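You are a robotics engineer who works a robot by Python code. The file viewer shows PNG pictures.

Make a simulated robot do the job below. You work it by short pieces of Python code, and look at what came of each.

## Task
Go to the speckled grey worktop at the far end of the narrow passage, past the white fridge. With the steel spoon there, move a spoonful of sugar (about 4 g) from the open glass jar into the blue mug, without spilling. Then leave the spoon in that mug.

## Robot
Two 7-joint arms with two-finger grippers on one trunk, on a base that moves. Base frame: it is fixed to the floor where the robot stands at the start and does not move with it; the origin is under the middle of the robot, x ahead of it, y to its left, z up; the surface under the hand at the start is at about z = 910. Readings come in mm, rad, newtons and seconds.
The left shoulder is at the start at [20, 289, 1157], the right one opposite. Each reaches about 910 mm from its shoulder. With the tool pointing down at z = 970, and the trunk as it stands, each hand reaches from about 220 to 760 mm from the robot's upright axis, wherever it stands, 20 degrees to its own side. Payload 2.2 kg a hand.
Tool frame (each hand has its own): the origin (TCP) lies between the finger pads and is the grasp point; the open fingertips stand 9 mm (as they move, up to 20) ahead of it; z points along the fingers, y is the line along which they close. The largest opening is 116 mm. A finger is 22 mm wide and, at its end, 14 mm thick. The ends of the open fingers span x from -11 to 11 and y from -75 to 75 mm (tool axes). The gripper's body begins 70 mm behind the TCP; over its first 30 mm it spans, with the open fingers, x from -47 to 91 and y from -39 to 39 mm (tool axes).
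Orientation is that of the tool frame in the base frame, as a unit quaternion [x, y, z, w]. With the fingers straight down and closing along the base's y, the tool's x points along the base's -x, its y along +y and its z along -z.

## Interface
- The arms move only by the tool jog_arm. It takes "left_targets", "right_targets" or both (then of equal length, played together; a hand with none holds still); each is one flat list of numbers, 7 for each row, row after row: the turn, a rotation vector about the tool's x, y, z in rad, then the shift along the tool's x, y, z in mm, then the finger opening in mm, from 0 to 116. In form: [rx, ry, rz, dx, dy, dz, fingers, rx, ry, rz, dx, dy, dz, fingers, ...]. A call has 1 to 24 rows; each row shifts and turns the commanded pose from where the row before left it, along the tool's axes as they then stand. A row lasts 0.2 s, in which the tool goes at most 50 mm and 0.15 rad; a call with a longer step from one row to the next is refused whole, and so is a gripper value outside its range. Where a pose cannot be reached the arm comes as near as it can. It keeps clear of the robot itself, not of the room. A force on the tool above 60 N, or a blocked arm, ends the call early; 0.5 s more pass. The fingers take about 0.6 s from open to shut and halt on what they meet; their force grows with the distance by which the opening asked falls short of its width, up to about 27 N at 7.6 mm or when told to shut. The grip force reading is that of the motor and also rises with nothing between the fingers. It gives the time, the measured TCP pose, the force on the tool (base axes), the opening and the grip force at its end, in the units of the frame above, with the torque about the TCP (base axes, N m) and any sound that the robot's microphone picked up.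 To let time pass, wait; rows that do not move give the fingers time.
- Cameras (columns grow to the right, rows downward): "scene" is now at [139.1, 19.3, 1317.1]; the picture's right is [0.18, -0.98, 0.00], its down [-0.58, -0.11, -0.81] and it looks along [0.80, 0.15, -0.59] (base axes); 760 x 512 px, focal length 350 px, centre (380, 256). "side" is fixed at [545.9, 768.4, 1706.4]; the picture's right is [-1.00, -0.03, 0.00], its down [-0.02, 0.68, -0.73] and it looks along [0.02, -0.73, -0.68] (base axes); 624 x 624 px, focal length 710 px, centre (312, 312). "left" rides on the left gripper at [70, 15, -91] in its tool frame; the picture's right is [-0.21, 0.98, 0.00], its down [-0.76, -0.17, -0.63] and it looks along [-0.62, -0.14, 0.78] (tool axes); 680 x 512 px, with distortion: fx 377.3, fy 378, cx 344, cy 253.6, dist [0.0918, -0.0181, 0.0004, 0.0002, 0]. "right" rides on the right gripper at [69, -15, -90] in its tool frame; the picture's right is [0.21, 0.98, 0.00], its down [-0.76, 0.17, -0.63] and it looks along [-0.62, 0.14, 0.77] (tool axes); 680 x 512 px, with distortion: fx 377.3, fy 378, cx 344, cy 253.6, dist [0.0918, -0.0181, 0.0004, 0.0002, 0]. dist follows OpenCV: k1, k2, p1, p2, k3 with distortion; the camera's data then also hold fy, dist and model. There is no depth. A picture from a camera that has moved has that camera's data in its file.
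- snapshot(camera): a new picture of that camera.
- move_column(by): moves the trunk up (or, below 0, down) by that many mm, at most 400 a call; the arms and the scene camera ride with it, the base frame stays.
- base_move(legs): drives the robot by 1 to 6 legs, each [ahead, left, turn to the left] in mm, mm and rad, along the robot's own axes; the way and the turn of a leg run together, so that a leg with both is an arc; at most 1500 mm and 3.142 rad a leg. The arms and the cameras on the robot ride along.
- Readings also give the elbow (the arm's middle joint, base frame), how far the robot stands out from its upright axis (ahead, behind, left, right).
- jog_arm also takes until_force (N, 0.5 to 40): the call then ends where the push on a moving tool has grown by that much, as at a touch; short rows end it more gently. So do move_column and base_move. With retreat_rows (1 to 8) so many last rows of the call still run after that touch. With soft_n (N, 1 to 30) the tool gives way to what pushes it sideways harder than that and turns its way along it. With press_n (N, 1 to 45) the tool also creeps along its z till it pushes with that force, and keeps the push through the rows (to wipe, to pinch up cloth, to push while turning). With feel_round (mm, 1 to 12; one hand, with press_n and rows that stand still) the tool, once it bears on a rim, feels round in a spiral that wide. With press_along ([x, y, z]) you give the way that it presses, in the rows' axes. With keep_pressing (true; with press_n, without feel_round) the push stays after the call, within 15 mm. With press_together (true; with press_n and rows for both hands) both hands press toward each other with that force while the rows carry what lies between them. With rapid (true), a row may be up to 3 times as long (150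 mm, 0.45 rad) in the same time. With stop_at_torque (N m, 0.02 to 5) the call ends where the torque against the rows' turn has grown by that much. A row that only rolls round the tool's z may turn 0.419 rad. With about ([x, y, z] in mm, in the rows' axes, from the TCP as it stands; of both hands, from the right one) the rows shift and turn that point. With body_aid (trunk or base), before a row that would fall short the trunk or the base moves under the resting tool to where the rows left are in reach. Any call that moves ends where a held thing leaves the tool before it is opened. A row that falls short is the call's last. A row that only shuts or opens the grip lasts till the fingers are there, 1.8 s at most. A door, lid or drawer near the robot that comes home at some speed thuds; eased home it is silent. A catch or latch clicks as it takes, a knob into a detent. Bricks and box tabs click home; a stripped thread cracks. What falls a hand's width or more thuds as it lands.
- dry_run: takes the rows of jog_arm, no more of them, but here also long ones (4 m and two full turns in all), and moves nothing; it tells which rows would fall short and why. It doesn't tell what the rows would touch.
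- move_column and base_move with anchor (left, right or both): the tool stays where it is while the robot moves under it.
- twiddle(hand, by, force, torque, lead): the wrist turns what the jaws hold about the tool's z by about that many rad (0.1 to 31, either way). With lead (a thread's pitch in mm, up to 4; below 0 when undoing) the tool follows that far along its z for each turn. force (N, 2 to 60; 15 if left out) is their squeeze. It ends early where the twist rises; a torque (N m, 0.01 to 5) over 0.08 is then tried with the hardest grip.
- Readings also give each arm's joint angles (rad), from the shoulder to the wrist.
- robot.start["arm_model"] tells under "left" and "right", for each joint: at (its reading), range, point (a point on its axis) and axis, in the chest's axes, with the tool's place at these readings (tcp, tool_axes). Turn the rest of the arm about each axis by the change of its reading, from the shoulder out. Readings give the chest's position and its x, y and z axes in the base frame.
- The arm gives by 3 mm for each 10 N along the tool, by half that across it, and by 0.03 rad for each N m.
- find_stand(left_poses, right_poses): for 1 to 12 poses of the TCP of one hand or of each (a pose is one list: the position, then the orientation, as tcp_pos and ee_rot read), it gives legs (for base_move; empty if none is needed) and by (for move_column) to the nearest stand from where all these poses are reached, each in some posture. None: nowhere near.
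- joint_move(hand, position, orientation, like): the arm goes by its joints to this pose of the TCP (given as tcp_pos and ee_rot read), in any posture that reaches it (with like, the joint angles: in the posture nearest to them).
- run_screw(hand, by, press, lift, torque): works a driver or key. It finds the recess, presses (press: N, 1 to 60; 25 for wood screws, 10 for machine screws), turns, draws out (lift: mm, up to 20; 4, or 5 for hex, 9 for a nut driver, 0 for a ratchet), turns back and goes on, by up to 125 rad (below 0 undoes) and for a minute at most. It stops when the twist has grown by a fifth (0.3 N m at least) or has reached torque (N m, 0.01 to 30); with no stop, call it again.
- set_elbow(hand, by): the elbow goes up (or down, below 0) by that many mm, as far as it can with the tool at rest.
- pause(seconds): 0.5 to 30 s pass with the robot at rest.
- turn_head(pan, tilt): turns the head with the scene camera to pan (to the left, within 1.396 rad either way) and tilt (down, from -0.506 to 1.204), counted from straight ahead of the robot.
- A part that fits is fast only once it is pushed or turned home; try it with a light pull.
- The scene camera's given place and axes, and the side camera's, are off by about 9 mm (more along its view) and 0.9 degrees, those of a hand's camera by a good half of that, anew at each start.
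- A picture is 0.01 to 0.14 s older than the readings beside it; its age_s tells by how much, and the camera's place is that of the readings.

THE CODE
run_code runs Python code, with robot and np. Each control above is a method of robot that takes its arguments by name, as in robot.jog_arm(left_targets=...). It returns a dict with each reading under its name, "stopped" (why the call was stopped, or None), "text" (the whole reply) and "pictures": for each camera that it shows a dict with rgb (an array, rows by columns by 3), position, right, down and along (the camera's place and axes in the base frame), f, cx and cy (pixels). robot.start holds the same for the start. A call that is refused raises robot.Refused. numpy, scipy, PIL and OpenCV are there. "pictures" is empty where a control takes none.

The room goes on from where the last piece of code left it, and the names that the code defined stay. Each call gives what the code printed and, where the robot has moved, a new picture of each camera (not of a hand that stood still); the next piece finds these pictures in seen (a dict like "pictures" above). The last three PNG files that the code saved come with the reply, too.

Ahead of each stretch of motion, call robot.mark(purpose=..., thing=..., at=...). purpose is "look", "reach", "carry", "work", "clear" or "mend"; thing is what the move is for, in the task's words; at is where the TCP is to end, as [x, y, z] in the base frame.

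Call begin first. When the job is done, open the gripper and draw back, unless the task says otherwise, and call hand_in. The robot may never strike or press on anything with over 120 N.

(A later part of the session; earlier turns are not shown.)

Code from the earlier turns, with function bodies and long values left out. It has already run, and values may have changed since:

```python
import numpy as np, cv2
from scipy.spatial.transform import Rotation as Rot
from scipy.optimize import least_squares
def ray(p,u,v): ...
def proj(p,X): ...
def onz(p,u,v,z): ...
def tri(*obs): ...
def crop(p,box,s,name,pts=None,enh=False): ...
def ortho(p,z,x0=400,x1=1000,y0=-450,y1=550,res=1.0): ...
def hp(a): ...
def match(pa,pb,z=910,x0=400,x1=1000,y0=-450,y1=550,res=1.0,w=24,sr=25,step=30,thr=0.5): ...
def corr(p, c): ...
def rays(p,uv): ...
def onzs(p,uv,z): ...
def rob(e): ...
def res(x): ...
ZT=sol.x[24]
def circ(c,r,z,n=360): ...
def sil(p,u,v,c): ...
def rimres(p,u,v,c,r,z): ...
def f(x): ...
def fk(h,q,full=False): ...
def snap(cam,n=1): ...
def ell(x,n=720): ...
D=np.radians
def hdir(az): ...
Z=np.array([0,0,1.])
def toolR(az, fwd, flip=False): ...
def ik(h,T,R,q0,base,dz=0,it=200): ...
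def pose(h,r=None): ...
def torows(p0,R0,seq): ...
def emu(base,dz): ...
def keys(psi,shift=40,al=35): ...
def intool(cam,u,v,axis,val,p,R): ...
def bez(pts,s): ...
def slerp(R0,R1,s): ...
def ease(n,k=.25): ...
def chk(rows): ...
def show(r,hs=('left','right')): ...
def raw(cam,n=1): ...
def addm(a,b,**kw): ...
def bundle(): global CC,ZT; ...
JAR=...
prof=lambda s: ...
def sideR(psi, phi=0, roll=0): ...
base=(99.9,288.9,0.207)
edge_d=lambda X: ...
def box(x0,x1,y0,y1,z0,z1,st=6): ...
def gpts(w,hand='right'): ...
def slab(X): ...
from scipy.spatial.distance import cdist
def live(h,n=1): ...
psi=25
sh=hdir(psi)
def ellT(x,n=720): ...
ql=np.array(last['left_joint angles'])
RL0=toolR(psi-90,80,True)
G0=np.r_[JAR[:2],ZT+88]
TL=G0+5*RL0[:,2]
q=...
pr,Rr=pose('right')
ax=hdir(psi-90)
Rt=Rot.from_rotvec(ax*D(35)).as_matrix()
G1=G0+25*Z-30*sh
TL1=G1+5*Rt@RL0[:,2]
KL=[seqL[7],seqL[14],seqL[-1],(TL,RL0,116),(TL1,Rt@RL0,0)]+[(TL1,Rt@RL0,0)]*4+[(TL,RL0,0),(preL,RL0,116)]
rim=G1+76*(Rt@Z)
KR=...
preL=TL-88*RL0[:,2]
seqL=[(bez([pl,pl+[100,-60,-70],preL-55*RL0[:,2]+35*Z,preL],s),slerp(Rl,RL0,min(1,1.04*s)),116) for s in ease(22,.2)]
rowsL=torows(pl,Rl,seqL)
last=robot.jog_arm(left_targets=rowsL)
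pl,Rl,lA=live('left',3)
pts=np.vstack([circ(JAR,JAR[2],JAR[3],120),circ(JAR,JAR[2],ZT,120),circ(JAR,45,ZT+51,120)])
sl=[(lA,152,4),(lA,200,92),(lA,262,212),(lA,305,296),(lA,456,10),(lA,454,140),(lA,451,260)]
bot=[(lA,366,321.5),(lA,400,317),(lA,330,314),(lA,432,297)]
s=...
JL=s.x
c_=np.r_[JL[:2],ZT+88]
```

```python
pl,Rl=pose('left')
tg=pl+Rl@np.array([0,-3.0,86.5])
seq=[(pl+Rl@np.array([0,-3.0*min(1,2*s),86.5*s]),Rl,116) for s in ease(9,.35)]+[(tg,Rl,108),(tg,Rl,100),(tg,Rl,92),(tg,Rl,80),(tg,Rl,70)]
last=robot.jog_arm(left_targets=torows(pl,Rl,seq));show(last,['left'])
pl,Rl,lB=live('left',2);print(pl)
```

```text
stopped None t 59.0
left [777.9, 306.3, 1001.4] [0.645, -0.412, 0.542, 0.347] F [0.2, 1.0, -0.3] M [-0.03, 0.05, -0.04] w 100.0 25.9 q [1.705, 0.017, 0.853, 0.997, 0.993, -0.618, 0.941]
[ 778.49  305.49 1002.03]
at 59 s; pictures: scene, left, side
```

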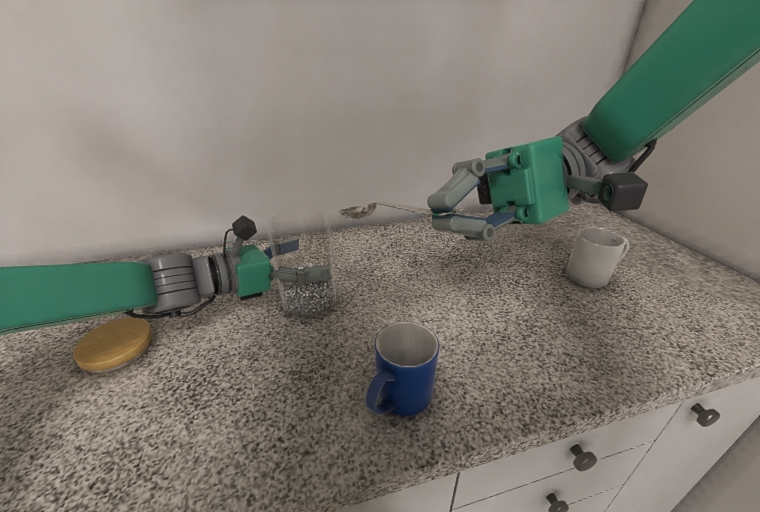

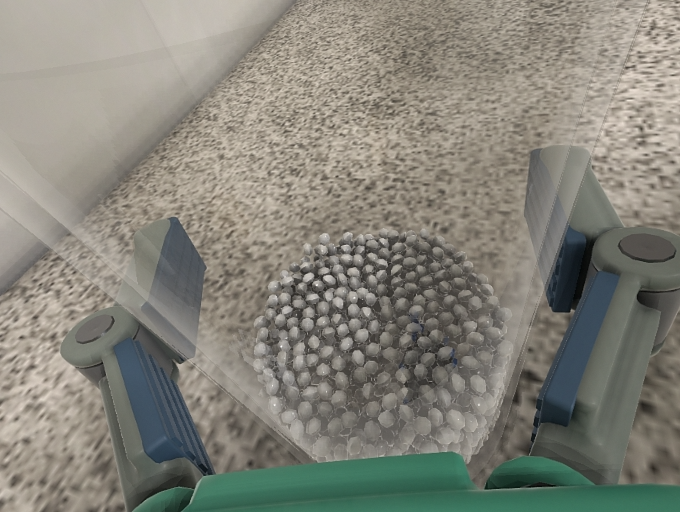

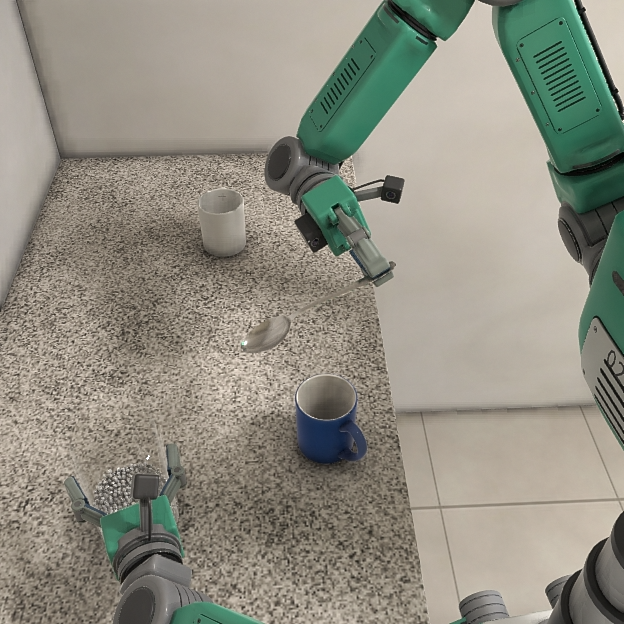

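```python
PL0,RLg=pose('left');PL0live,RL0live=pl,Rl
JT=dict(c=RL0live.T@(np.r_[(JAR[:2]+JL[:2])/2,ZT]-PL0live),a=RL0live.T@Z);print(JT)
seq=[(PL0+17*s*Z,RLg,70) for s in ease(6,.4)]+[(PL0+17*Z,RLg,70)]*2
robot.mark(purpose="work",thing="open glass jar: lift and tilt it toward the spoon",at=[float(x) for x in PL0+24*Z-25*sh])
last=robot.jog_arm(left_targets=torows(PL0,RLg,seq));show(last,['left']);print(last.get('left_mean force'))
pl,Rl,lC=live('left',2);print(pl)
def flow(a,b,box):
    A=cv2.cvtColor(a['rgb'],cv2.COLOR_RGB2GRAY).astype(np.float32)[box[1]:box[3],box[0]:box[2]];B=cv2.cvtColor(b['rgb'],cv2.COLOR_RGB2GRAY).astype(np.float32)[box[1]:box[3],box[0]:box[2]]
    return cv2.phaseCorrelate(A,B,cv2.createHanningWindow(A.shape[::-1],cv2.CV_32F))
print(flow(lB,lC,(290,260,480,430)))
```

```text
{'c': array([-89.18,   0.48,  10.47]), 'a': array([ 0.99,  0.  , -0.17])}
stopped None t 60.7
left [778.4, 305.0, 1016.9] [0.645, -0.412, 0.541, 0.348] F [0.4, 0.2, -7.1] M [0.0, 0.02, -0.01] w 99.5 24.9 q [1.738, 0.024, 0.855, 1.021, 0.995, -0.609, 0.96]
[0.49, 0.34, -7.11]
[ 778.53  305.5  1017.93]
((0.35151384563585, -0.9692155271453089), 0.9208205994632509)
at 61 s; pictures: scene, left, side
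```

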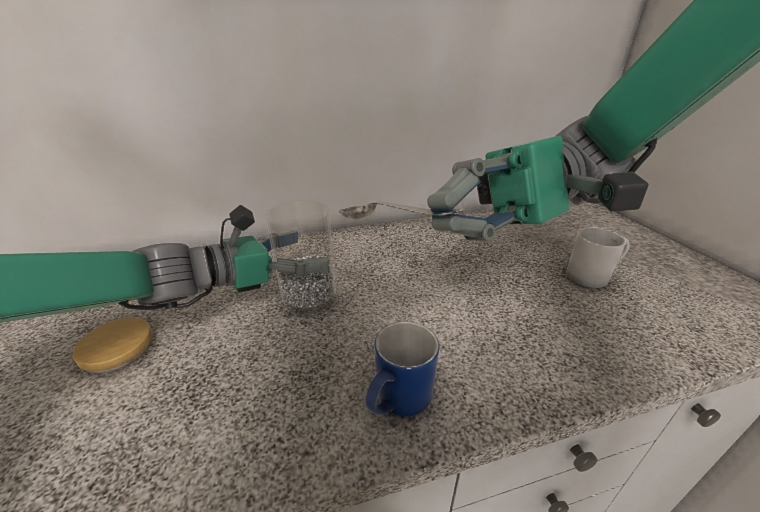

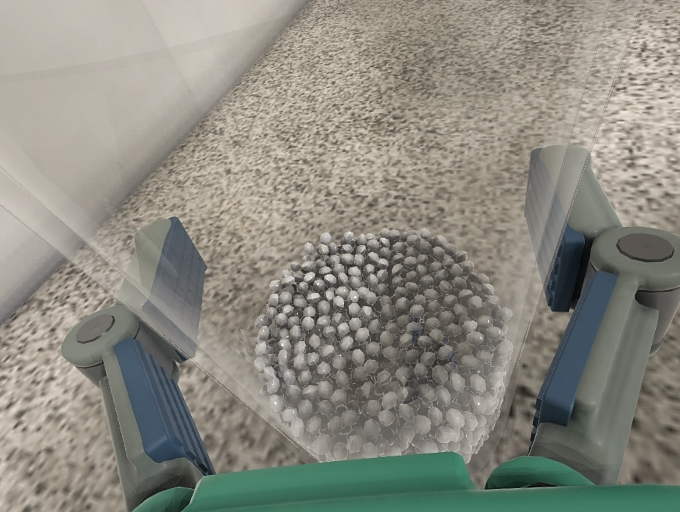

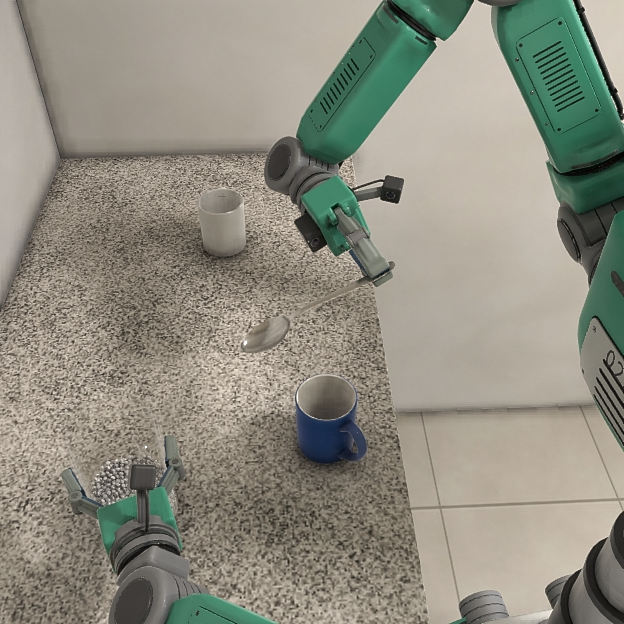

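```python
pl,Rl=pose('left');ax=hdir(psi-90)
AL=35;T1=PL0+25*Z-15*sh
seq=[(pl+(T1-pl)*np.array([s,s,min(1,2.2*s)]),Rot.from_rotvec(ax*D(AL)*s).as_matrix()@Rl,70) for s in ease(14,.3)]
seq+=[seq[-1]]*2
rows=torows(pl,Rl,seq);print(chk(rows))
last=robot.jog_arm(left_targets=rows);show(last);print(last.get('left_mean force'))
pl,Rl,lD=live('left',2);print(pl)
def jarframe(pl,Rl):
    c=pl+Rl@JT['c'];a=Rl@JT['a'];r=sh-a*(a@sh);r/=np.linalg.norm(r);return c,np.c_[r,np.cross(a,r),a]
JC,JR=jarframe(pl,Rl);print(JC,JR)
def jc(r,h,n=90): return circ((0,0),r,h,n)@JR.T+JC
scD=snap('scene',4);sdD=snap('side',4)
pts=np.vstack([jc(49,164.3),jc(49,0)])
crop(scD,(230,170,400,330),6,'a.png',proj(scD,pts));crop(sdD,(60,380,280,560),5,'b.png',proj(sdD,pts))
```

```text
(16, np.float64(0.058), np.float64(2.4))
stopped None t 64.0
left [765.8, 301.3, 1027.2] [0.514, -0.556, 0.639, 0.136] F [0.5, 0.1, -7.4] M [-0.08, 0.13, 0.02] w 99.3 24.8 q [1.648, 0.162, 1.145, 1.218, 0.932, -0.318, 0.185]
right [496.6, 166.5, 1205.1] [-0.02, 0.708, 0.648, -0.281] F [-0.4, 0.6, -1.4] M [-0.02, 0.03, -0.02] w 2.1 25.5 q [2.742, 0.262, -0.178, 2.1, 1.065, -1.712, -0.595]
[0.29, 0.33, -6.84]
[ 764.41  301.22 1027.97]
[808.16 327.65 954.13] [[ 0.75 -0.42 -0.52]
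 [ 0.34  0.91 -0.25]
 [ 0.57  0.01  0.82]]
at 64 s; pictures: scene, left, side, a.png, b.png
```

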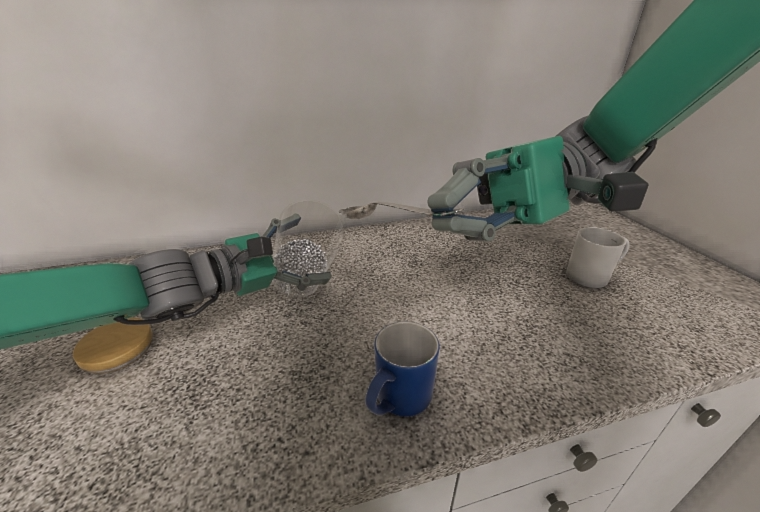

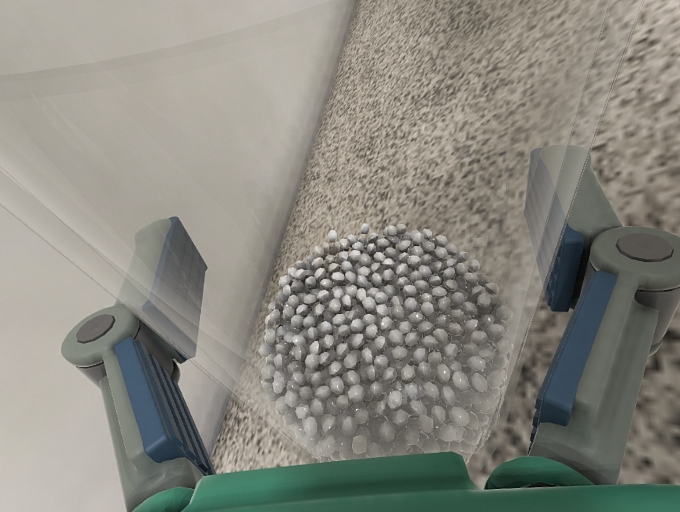

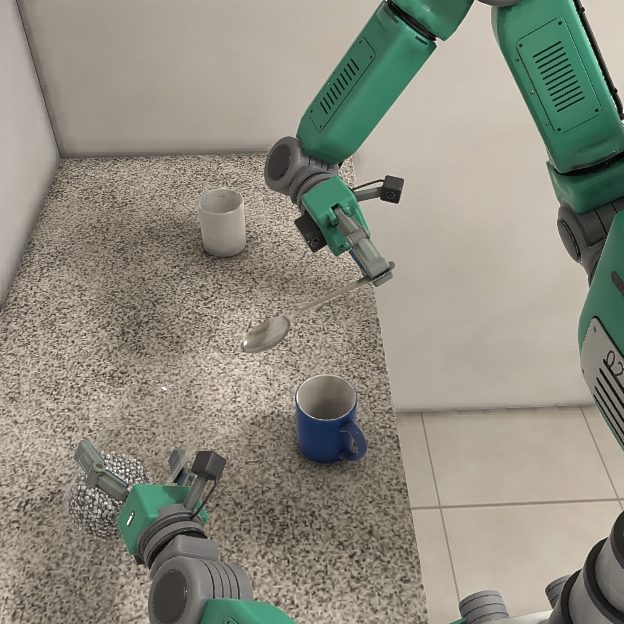

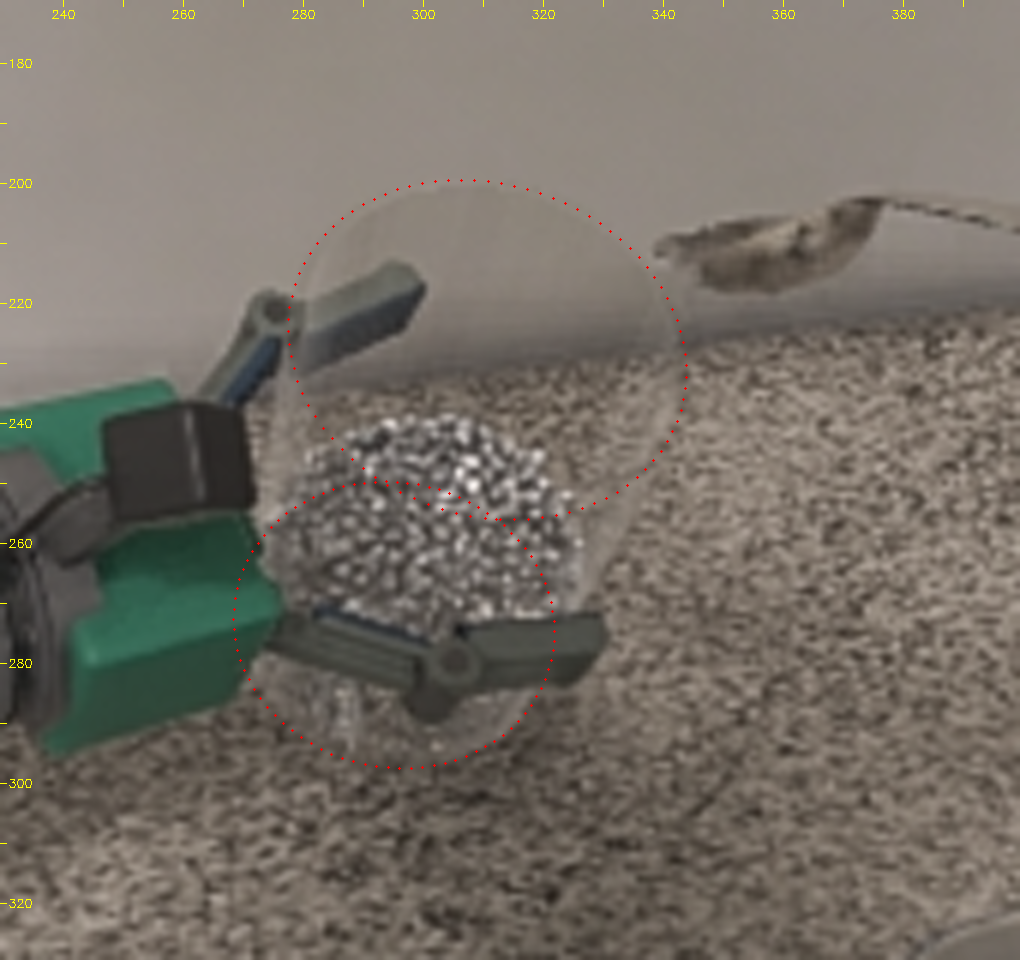

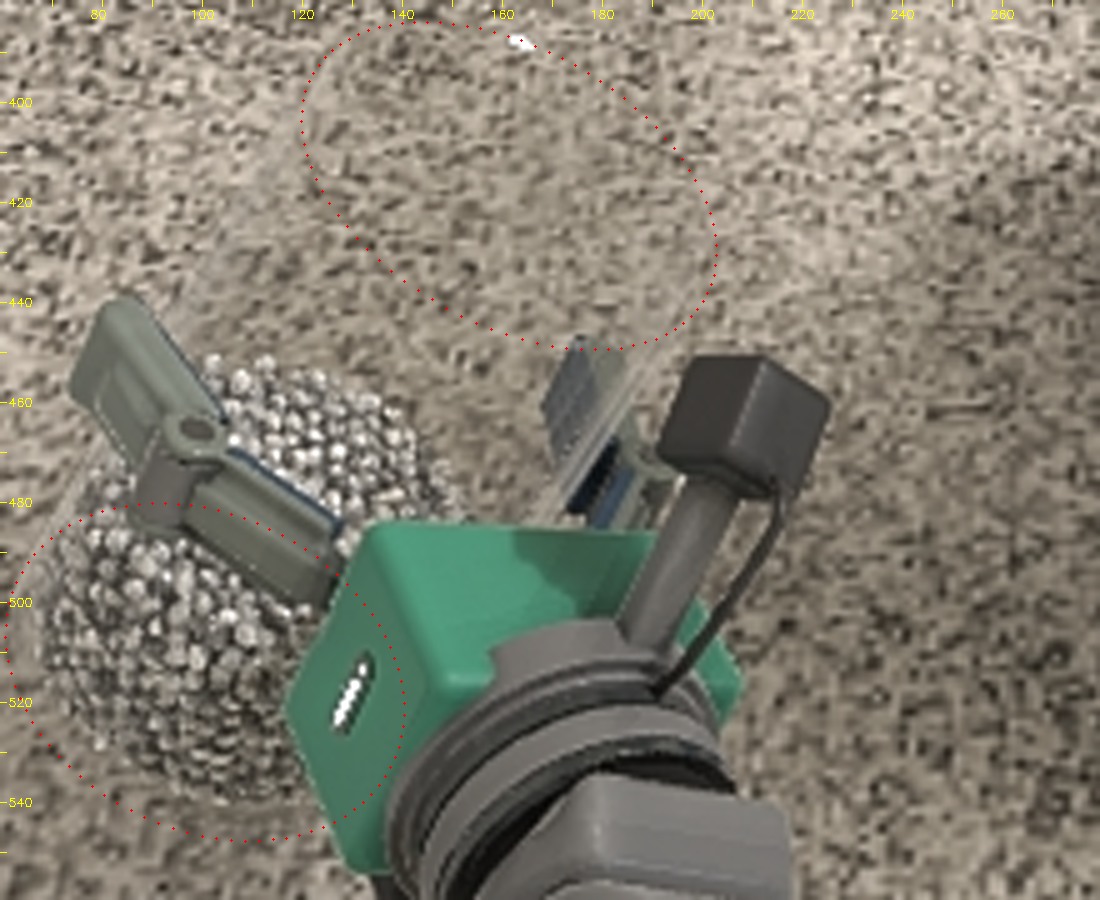

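```python
def keep(phi,rep,pw=0.65,dep=11.5):
    a,b=29,18.5;x,y=np.meshgrid(np.arange(-a,a,.7),np.arange(-b,b,.7));m=(x/a)**2+(y/b)**2<1;x,y=x[m],y[m]
    t=np.linspace(0,2*np.pi,80);c,s=np.cos(D(phi)),np.sin(D(phi))
    W=lambda x,y,n:np.c_[x*c+n*s,y,-x*s+n*c]
    rim=W(a*np.cos(t),b*np.sin(t),0*t);bot=-dep*(1-(x/a)**2-(y/b)**2)**pw;V=0
    for n in np.arange(-dep,16,.7):
        q=W(x,y,n+0*x);top=(rim[:,2]+np.tan(D(rep))*cdist(q[:,:2],rim[:,:2])).min(1)
        V+=((n>bot)&(q[:,2]<top)).sum()*.7**3
    return V/1000*.85
for rep in(28,34): print(rep,[(ph,round(keep(ph,rep),1)) for ph in(0,20,30,35,40,45,50,55)])
pr,Rr,rH=live('right',1);print(pr,last['right_tcp_pos'])
# spoon points in the (live) tool frame
BCt=np.array([-140,11,11.5]);TIP=np.array([-170,10.5,10.5])
t=np.linspace(0,2*np.pi,40);BP=[]
for k in(1,.85,.6,.3): BP.append(BCt+np.c_[30*k*np.cos(t),np.full(40,-13*(1-k*k)**.65),19.8*k*np.sin(t)])
hx=np.arange(16,-111,-4.);hy=np.interp(-hx,[-16,0,20,47,67,90,105,110],[2,1,2,5.5,9,13,14,12]);hw=np.interp(-hx,[-16,15,50,85],[6,6,4.5,3])
SP=np.vstack(BP+[np.c_[hx,hy-1.2,13-hw],np.c_[hx,hy-1.2,13+hw]])
crop(rH,(240,150,400,500),3,'a.png',proj(rH,SP@Rr.T+pr))
def jarclear(X):
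    q=(X-JC)@JR;r=np.hypot(q[:,0],q[:,1]);dr=np.maximum(45.3-r,r-49.3);dz=np.maximum(q[:,2]-164.5,0)
    return np.where(dz>0,np.hypot(np.maximum(dr,0),dz),dr).min()
def spoonpose(tr,th,phi):
    Rr=sideR(psi,phi);tipw=JC+JR@[tr,0,th];return tipw-Rr@TIP,Rr
GP=gpts(2)
for tr,th,phi in[(0,175,38),(5,110,38),(5,55,42),(12,25,42),(15,25,38),(25,32,35),(30,50,30),(30,70,28),(20,70,45),(25,110,20),(20,150,10),(10,190,5)]:
    T,RR=spoonpose(tr,th,phi);print((tr,th,phi),T.round(),'tcp in jar',((T-JC)@JR).round(),'spoon',jarclear(SP@RR.T+T).round(1),'hand',jarclear(GP@RR.T+T).round(1))
```

```text
28 [(0, np.float64(15.4)), (20, np.float64(13.3)), (30, np.float64(8.7)), (35, np.float64(5.8)), (40, np.float64(3.6)), (45, np.float64(2.0)), (50, np.float64(1.1)), (55, np.float64(0.6))]
34 [(0, np.float64(16.9)), (20, np.float64(15.1)), (30, np.float64(12.1)), (35, np.float64(9.4)), (40, np.float64(6.4)), (45, np.float64(4.0)), (50, np.float64(2.3)), (55, np.float64(1.3))]
[ 496.14  164.32 1204.15] [496.6, 166.5, 1205.1]
(0, 175, 38) [ 595.  215. 1194.] tcp in jar [-60. -10. 334.] spoon 35.6 hand 139.6
(5, 110, 38) [ 632.  233. 1144.] tcp in jar [-55. -10. 269.] spoon 24.0 hand 85.5
(5, 55, 42) [ 667.  250. 1108.] tcp in jar [-44. -10. 218.] spoon 17.7 hand 40.1
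(12, 25, 42) [ 688.  260. 1087.] tcp in jar [-37. -10. 188.] spoon 13.3 hand 9.3
(15, 25, 38) [ 684.  258. 1080.] tcp in jar [-45. -10. 184.] spoon 6.0 hand 6.8
(25, 32, 35) [ 683.  257. 1084.] tcp in jar [-43. -10. 188.] spoon 9.9 hand 9.2
(30, 50, 30) [ 671.  252. 1088.] tcp in jar [-51. -10. 200.] spoon 11.0 hand 21.7
(30, 70, 28) [ 658.  246. 1099.] tcp in jar [-57. -10. 217.] spoon 14.7 hand 38.8
(20, 70, 45) [ 676.  254. 1136.] tcp in jar [-20. -10. 236.] spoon 19.1 hand 55.4
(25, 110, 20) [ 626.  230. 1107.] tcp in jar [-81. -10. 243.] spoon 19.8 hand 71.7
(20, 150, 10) [ 597.  216. 1108.] tcp in jar [-108.  -10.  263.] spoon 24.7 hand 100.1
(10, 190, 5) [ 568.  202. 1120.] tcp in jar [-127.  -10.  291.] spoon 42.6 hand 125.7
at 64 s; pictures: a.png
```

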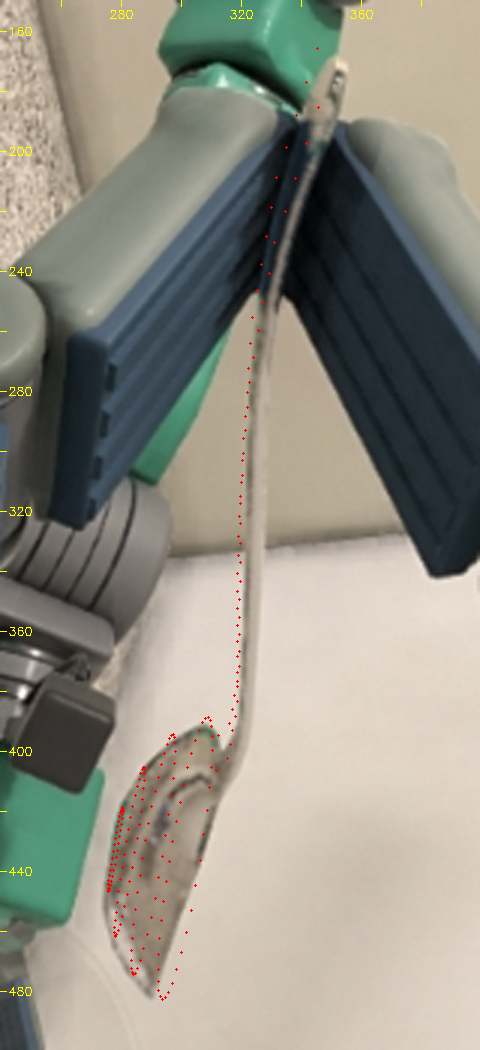

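```python
tip0=JR.T@(pr+Rr@TIP-JC);print(tip0)
Rend=sideR(psi,44)
seq=[]
for s in ease(18,.3):
    tj=bez([tip0,[-18,0,190],[-6,0,130],[1,0,60]],s);RR=slerp(Rr,Rend,min(1,1.15*s));seq.append((JC+JR@tj-RR@TIP,RR,0))
print([ (round(jarclear(SP@RR.T+T)),round(jarclear(GP@RR.T+T))) for T,RR,_ in seq])
LP=gpts(99,'left')@Rl.T+pl
print('to left hand',min(cdist(np.vstack([GP[::5],SP])@RR.T+T,LP[::3]).min() for T,RR,_ in seq[::3]+seq[-1:]))
seq+=[seq[-1]]
rows=torows(pr,Rr,seq);print(chk(rows))
d=robot.dry_run(right_targets=rows);print(d['text'])
if 'every row' in d['text']:
    robot.mark(purpose="carry",thing="steel spoon, into the glass jar",at=[float(x) for x in seq[-1][0]])
    last=robot.jog_arm(right_targets=rows);show(last)
    pr,Rr,rI=live('right',2);pl,Rl,lI=live('left',2);JC,JR=jarframe(pl,Rl);print('tip in jar',JR.T@(pr+Rr@TIP-JC))
    crop(lI,(150,0,600,460),2,'a.png',proj(lI,SP@Rr.T+pr))
```

```text
[-43.24  -4.17 270.05]
[(103, 225), (96, 219), (87, 210), (75, 199), (61, 186), (46, 172), (34, 158), (24, 144), (18, 131), (14, 118), (14, 106), (17, 93), (21, 82), (23, 72), (23, 64), (22, 56), (21, 50), (20, 47)]
to left hand 30.698065561113488
(19, np.float64(0.033), np.float64(15.9))
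every row is in reach
stopped None t 68.7
left [764.3, 301.5, 1027.2] [0.514, -0.556, 0.64, 0.136] F [-0.8, 0.6, -6.4] M [-0.07, 0.15, 0.0] w 99.4 25.0 q [1.649, 0.164, 1.15, 1.223, 0.932, -0.312, 0.182]
right [662.9, 252.8, 1117.5] [0.116, 0.696, 0.584, -0.401] F [-1.3, 0.9, -0.3] M [-0.03, 0.05, -0.01] w 2.1 25.2 q [2.199, 0.188, 0.044, 1.433, 1.216, -1.714, -0.049]
tip in jar [ 1.23  2.13 61.84]
Traceback (most recent call last):
  File "code59", line 17, in <module>
    crop(lI,(150,0,600,460),2,'a.png',proj(lI,SP@Rr.T+pr))
    ~~~~^^^^^^^^^^^^^^^^^^^^^^^^^^^^^^^^^^^^^^^^^^^^^^^^^^
  File "code2", line 44, in crop
    cv2.circle(a,(int((q[0]-box[0]+.5)*s),int((q[1]-box[1]+.5)*s)),1,(255,0,0),-1)
    ~~~~~~~~~~^^^^^^^^^^^^^^^^^^^^^^^^^^^^^^^^^^^^^^^^^^^^^^^^^^^^^^^^^^^^^^^^^^^^
cv2.error: OpenCV(4.12.0) :-1: error: (-5:Bad argument) in function 'circle'
> Overload resolution failed:
>  - Can't parse 'center'. Sequence item with index 1 has a wrong type
>  - Can't parse 'center'. Sequence item with index 1 has a wrong type
at 69 s; pictures: scene, right, side
```

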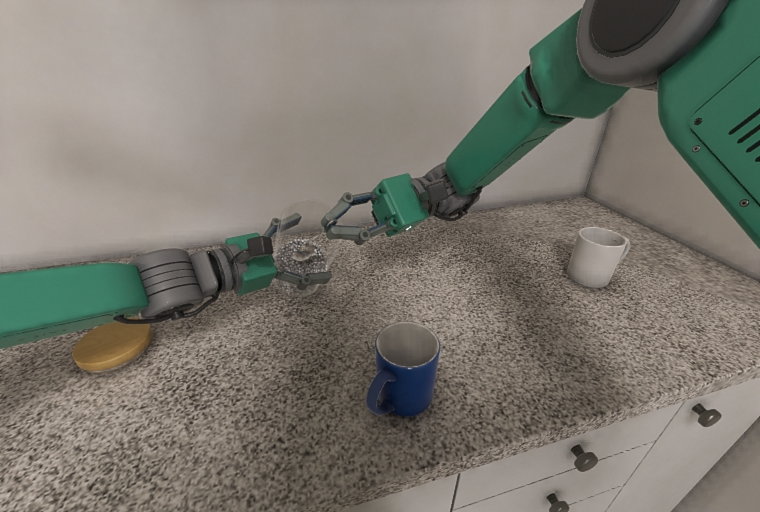

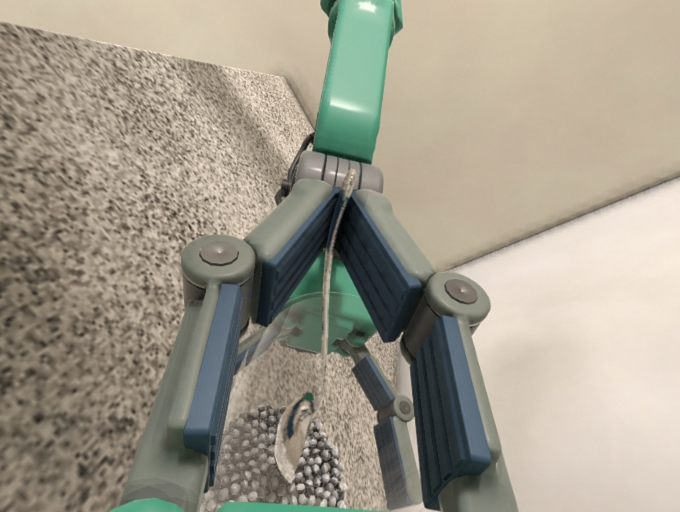

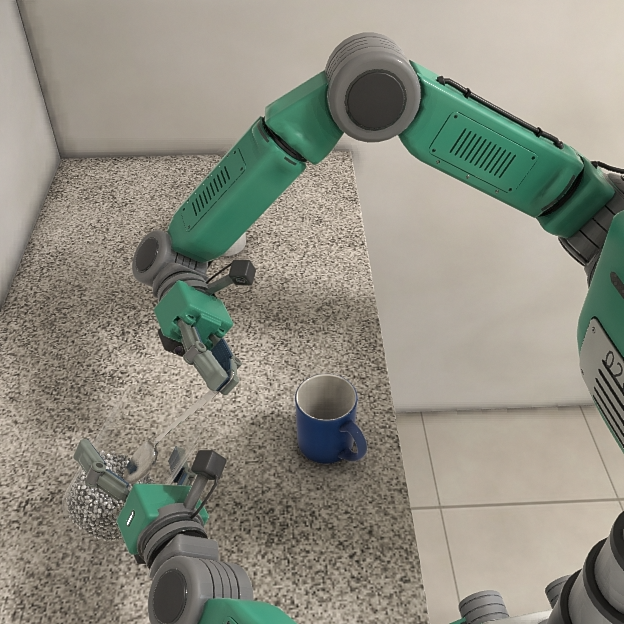

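```python
BW=np.vstack(BP[:1])
crop(lI,(150,0,600,460),2,'a.png',proj(lI,BW@Rr.T+pr))
crop(rI,(190,270,440,512),4,'b.png',proj(rI,np.vstack([jc(49,164.3),jc(45,51)])))
```

```text
at 69 s; pictures: a.png, b.png
```

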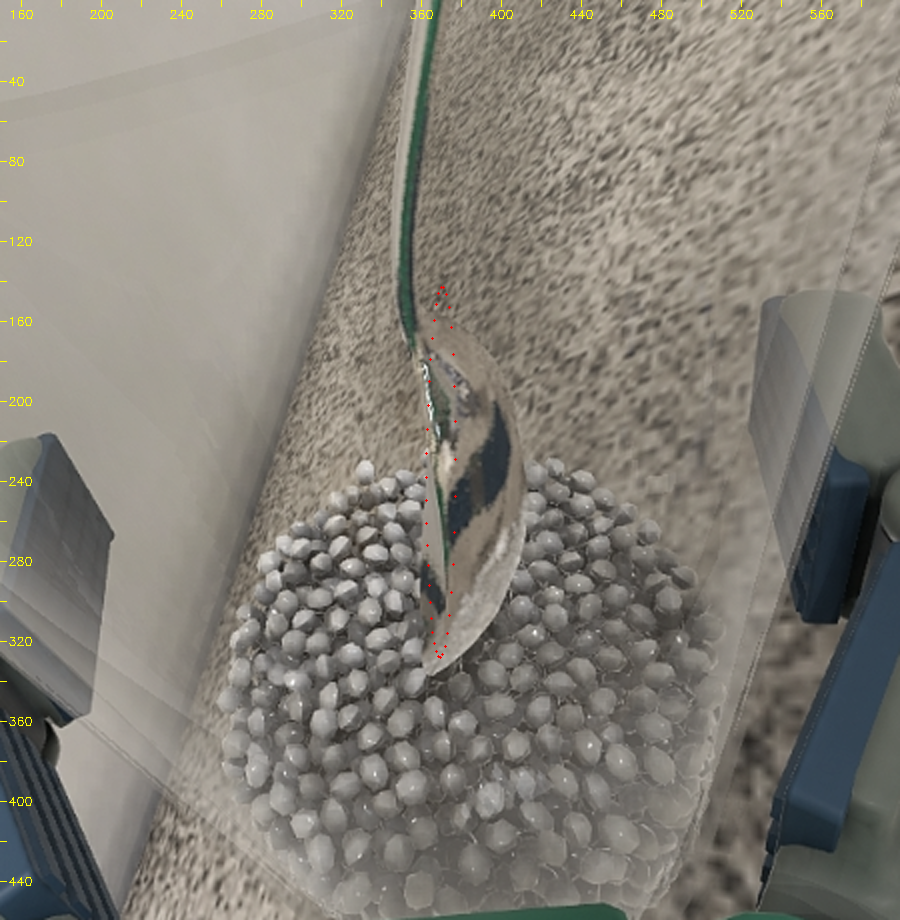

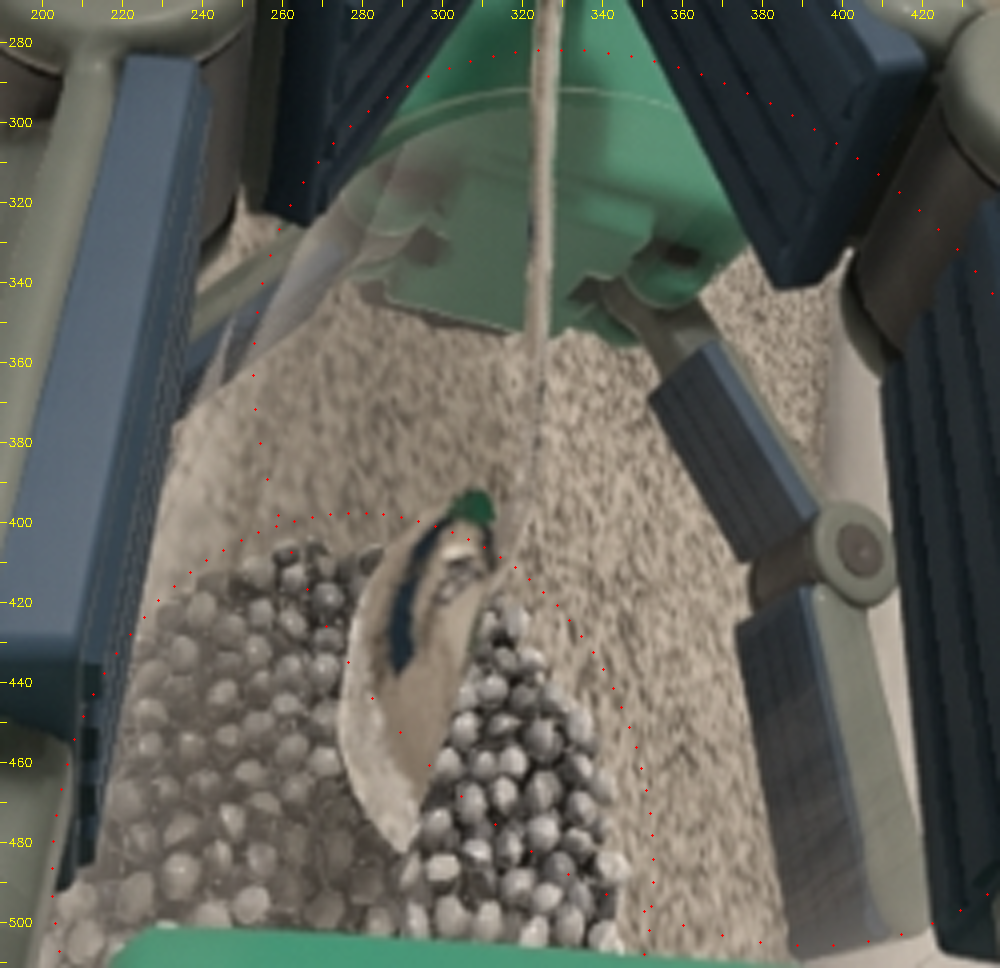

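```python
rimobs=[(330,291.3),(350,293.5),(310,294),(290,303),(362,297.5)]
sugobs=[(343,490),(337,452),(321,422),(267,404),(240,414)]
bobs=[(363.5,337),(360,290),(357,172),(362,158)]
def f(d):
    r=[]
    Rm=proj(rI,jc(48.5,164.3,720)+JR@d)
    r+=[np.min(np.linalg.norm(Rm-q,axis=1)) for q in rimobs]
    Sg=proj(rI,jc(44.5,49,720)+JR@d)
    r+=[.4*np.min(np.linalg.norm(Sg-q,axis=1)) for q in sugobs]
    Bo=proj(lI,ellT(np.r_[BCt,-.05,0,0,29.7,19.5])@Rr.T+pr-JR@d)
    r+=[.6*(Bo[:,1].max()-337),.6*(Bo[:,1].min()-158),.6*(Bo[np.argmax(Bo[:,1]),0]-364)]
    return r+list(d/3)
s=least_squares(f,[0,-3,0]);print(s.x,s.fun);DJ=s.x
JC=JC+JR@DJ
tip0=JR.T@(pr+Rr@TIP-JC);print('tip',tip0,'phi',np.degrees(np.arcsin(Rr[2,0])))
from scipy.interpolate import PchipInterpolator
def tippath(keys,n,k=.15):
    K=np.array(keys,float);dd=np.r_[0,np.cumsum(np.linalg.norm(np.diff(K*[1,1,1,1.5],axis=0),axis=1))];f=PchipInterpolator(dd/dd[-1],K);out=[]
    for s in ease(n,k):
        x=f(s);RR=sideR(psi,x[3]);out.append((JC+JR@x[:3]-RR@TIP,RR,0))
    return out
seq=tippath([list(tip0)+[44],[5,1,44,44],[10,0,27,43.5],[19,0,30,41],[27,0,45,40],[29,0,62,40],[27,0,74,40]],24)
for T,RR,_ in seq: print((JR.T@(T+RR@TIP-JC)).round(),round(jarclear(SP@RR.T+T)),round(jarclear(GP@RR.T+T)),end=' | ')
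rows=torows(pr,Rr,seq);print(chk(rows));print(robot.dry_run(right_targets=rows)['text'])
```

```text
[-0.74 -5.26 -1.23] [ 0.15  0.21  0.79  2.23  0.65  2.34  0.77  1.43  1.92  1.73  3.08 -2.82  0.73 -0.25 -1.75 -0.41]
tip [ 1.96  7.39 63.07] phi 43.872633990869296
[ 2.  7. 62.] 17 49 | [ 2.  6. 60.] 18 47 | [ 3.  4. 57.] 19 43 | [ 3.  3. 52.] 18 39 | [ 4.  2. 48.] 18 35 | [ 5.  1. 44.] 18 30 | [ 6.  1. 39.] 17 25 | [ 7.  0. 33.] 16 19 | [ 8.  0. 29.] 16 15 | [10. -0. 27.] 16 12 | [14. -0. 28.] 17 12 | [18. -0. 30.] 19 12 | [21. -0. 32.] 20 14 | [24. -0. 36.] 18 17 | [26. -0. 40.] 17 21 | [27.  0. 45.] 16 25 | [28.  0. 49.] 15 29 | [28. -0. 54.] 14 33 | [29. -0. 58.] 14 38 | [29. -0. 63.] 14 42 | [29.  0. 67.] 14 47 | [28. -0. 71.] 15 50 | [27.  0. 73.] 15 53 | [27. -0. 74.] 16 54 | (24, np.float64(0.022), np.float64(5.8))
every row is in reach
at 69 s; pictures: scene, side
```

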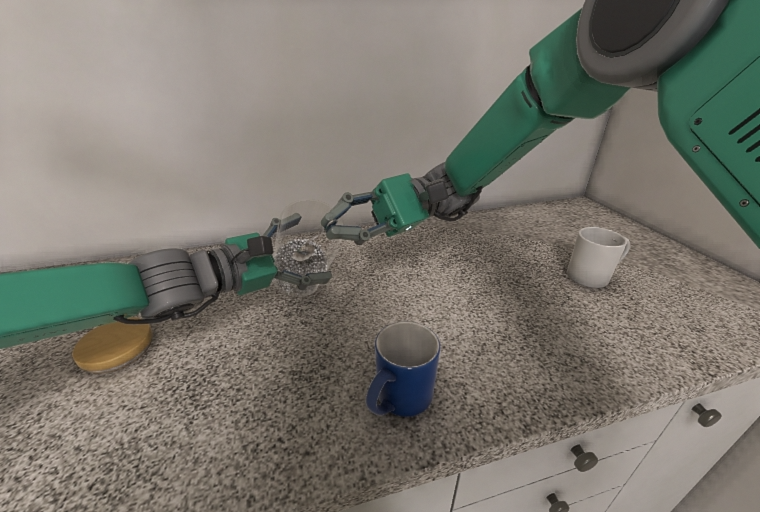

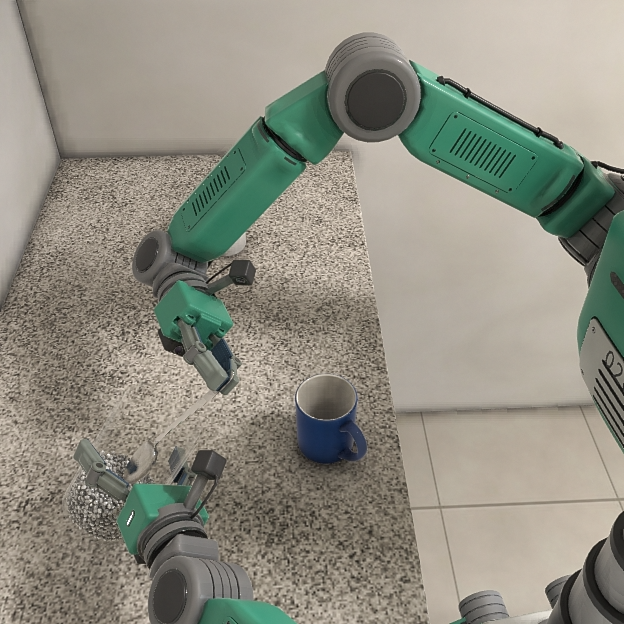

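```python
robot.mark(purpose="work",thing="scoop a spoonful of sugar in the glass jar",at=[float(x) for x in seq[-1][0]])
last=robot.jog_arm(right_targets=rows,until_force=4.0);show(last)
pr,Rr,rJ=live('right',2);pl,Rl,lJ=live('left',2);print('tip in jar',JR.T@(pr+Rr@TIP-JC),'phi',np.degrees(np.arcsin(Rr[2,0])))
crop(lJ,(150,60,520,460),2.5,'a.png');crop(rJ,(230,350,400,512),6,'b.png');crop(snap('side',4),(70,400,190,510),8,'c.png')
```

```text
stopped None t 73.9
left [764.4, 301.5, 1027.0] [0.514, -0.556, 0.639, 0.136] F [0.5, -1.0, -6.7] M [-0.09, 0.16, -0.01] w 99.4 25.4 q [1.648, 0.164, 1.15, 1.223, 0.932, -0.312, 0.18]
right [672.4, 248.7, 1131.6] [0.093, 0.7, 0.598, -0.38] F [0.6, 0.8, -1.4] M [-0.03, 0.03, 0.0] w 2.1 24.8 q [2.206, 0.187, 0.035, 1.393, 1.223, -1.735, -0.073]
tip in jar [27.55 -0.51 74.13] phi 40.000434542878224
at 74 s; pictures: scene, right, side, a.png, b.png, c.png
```

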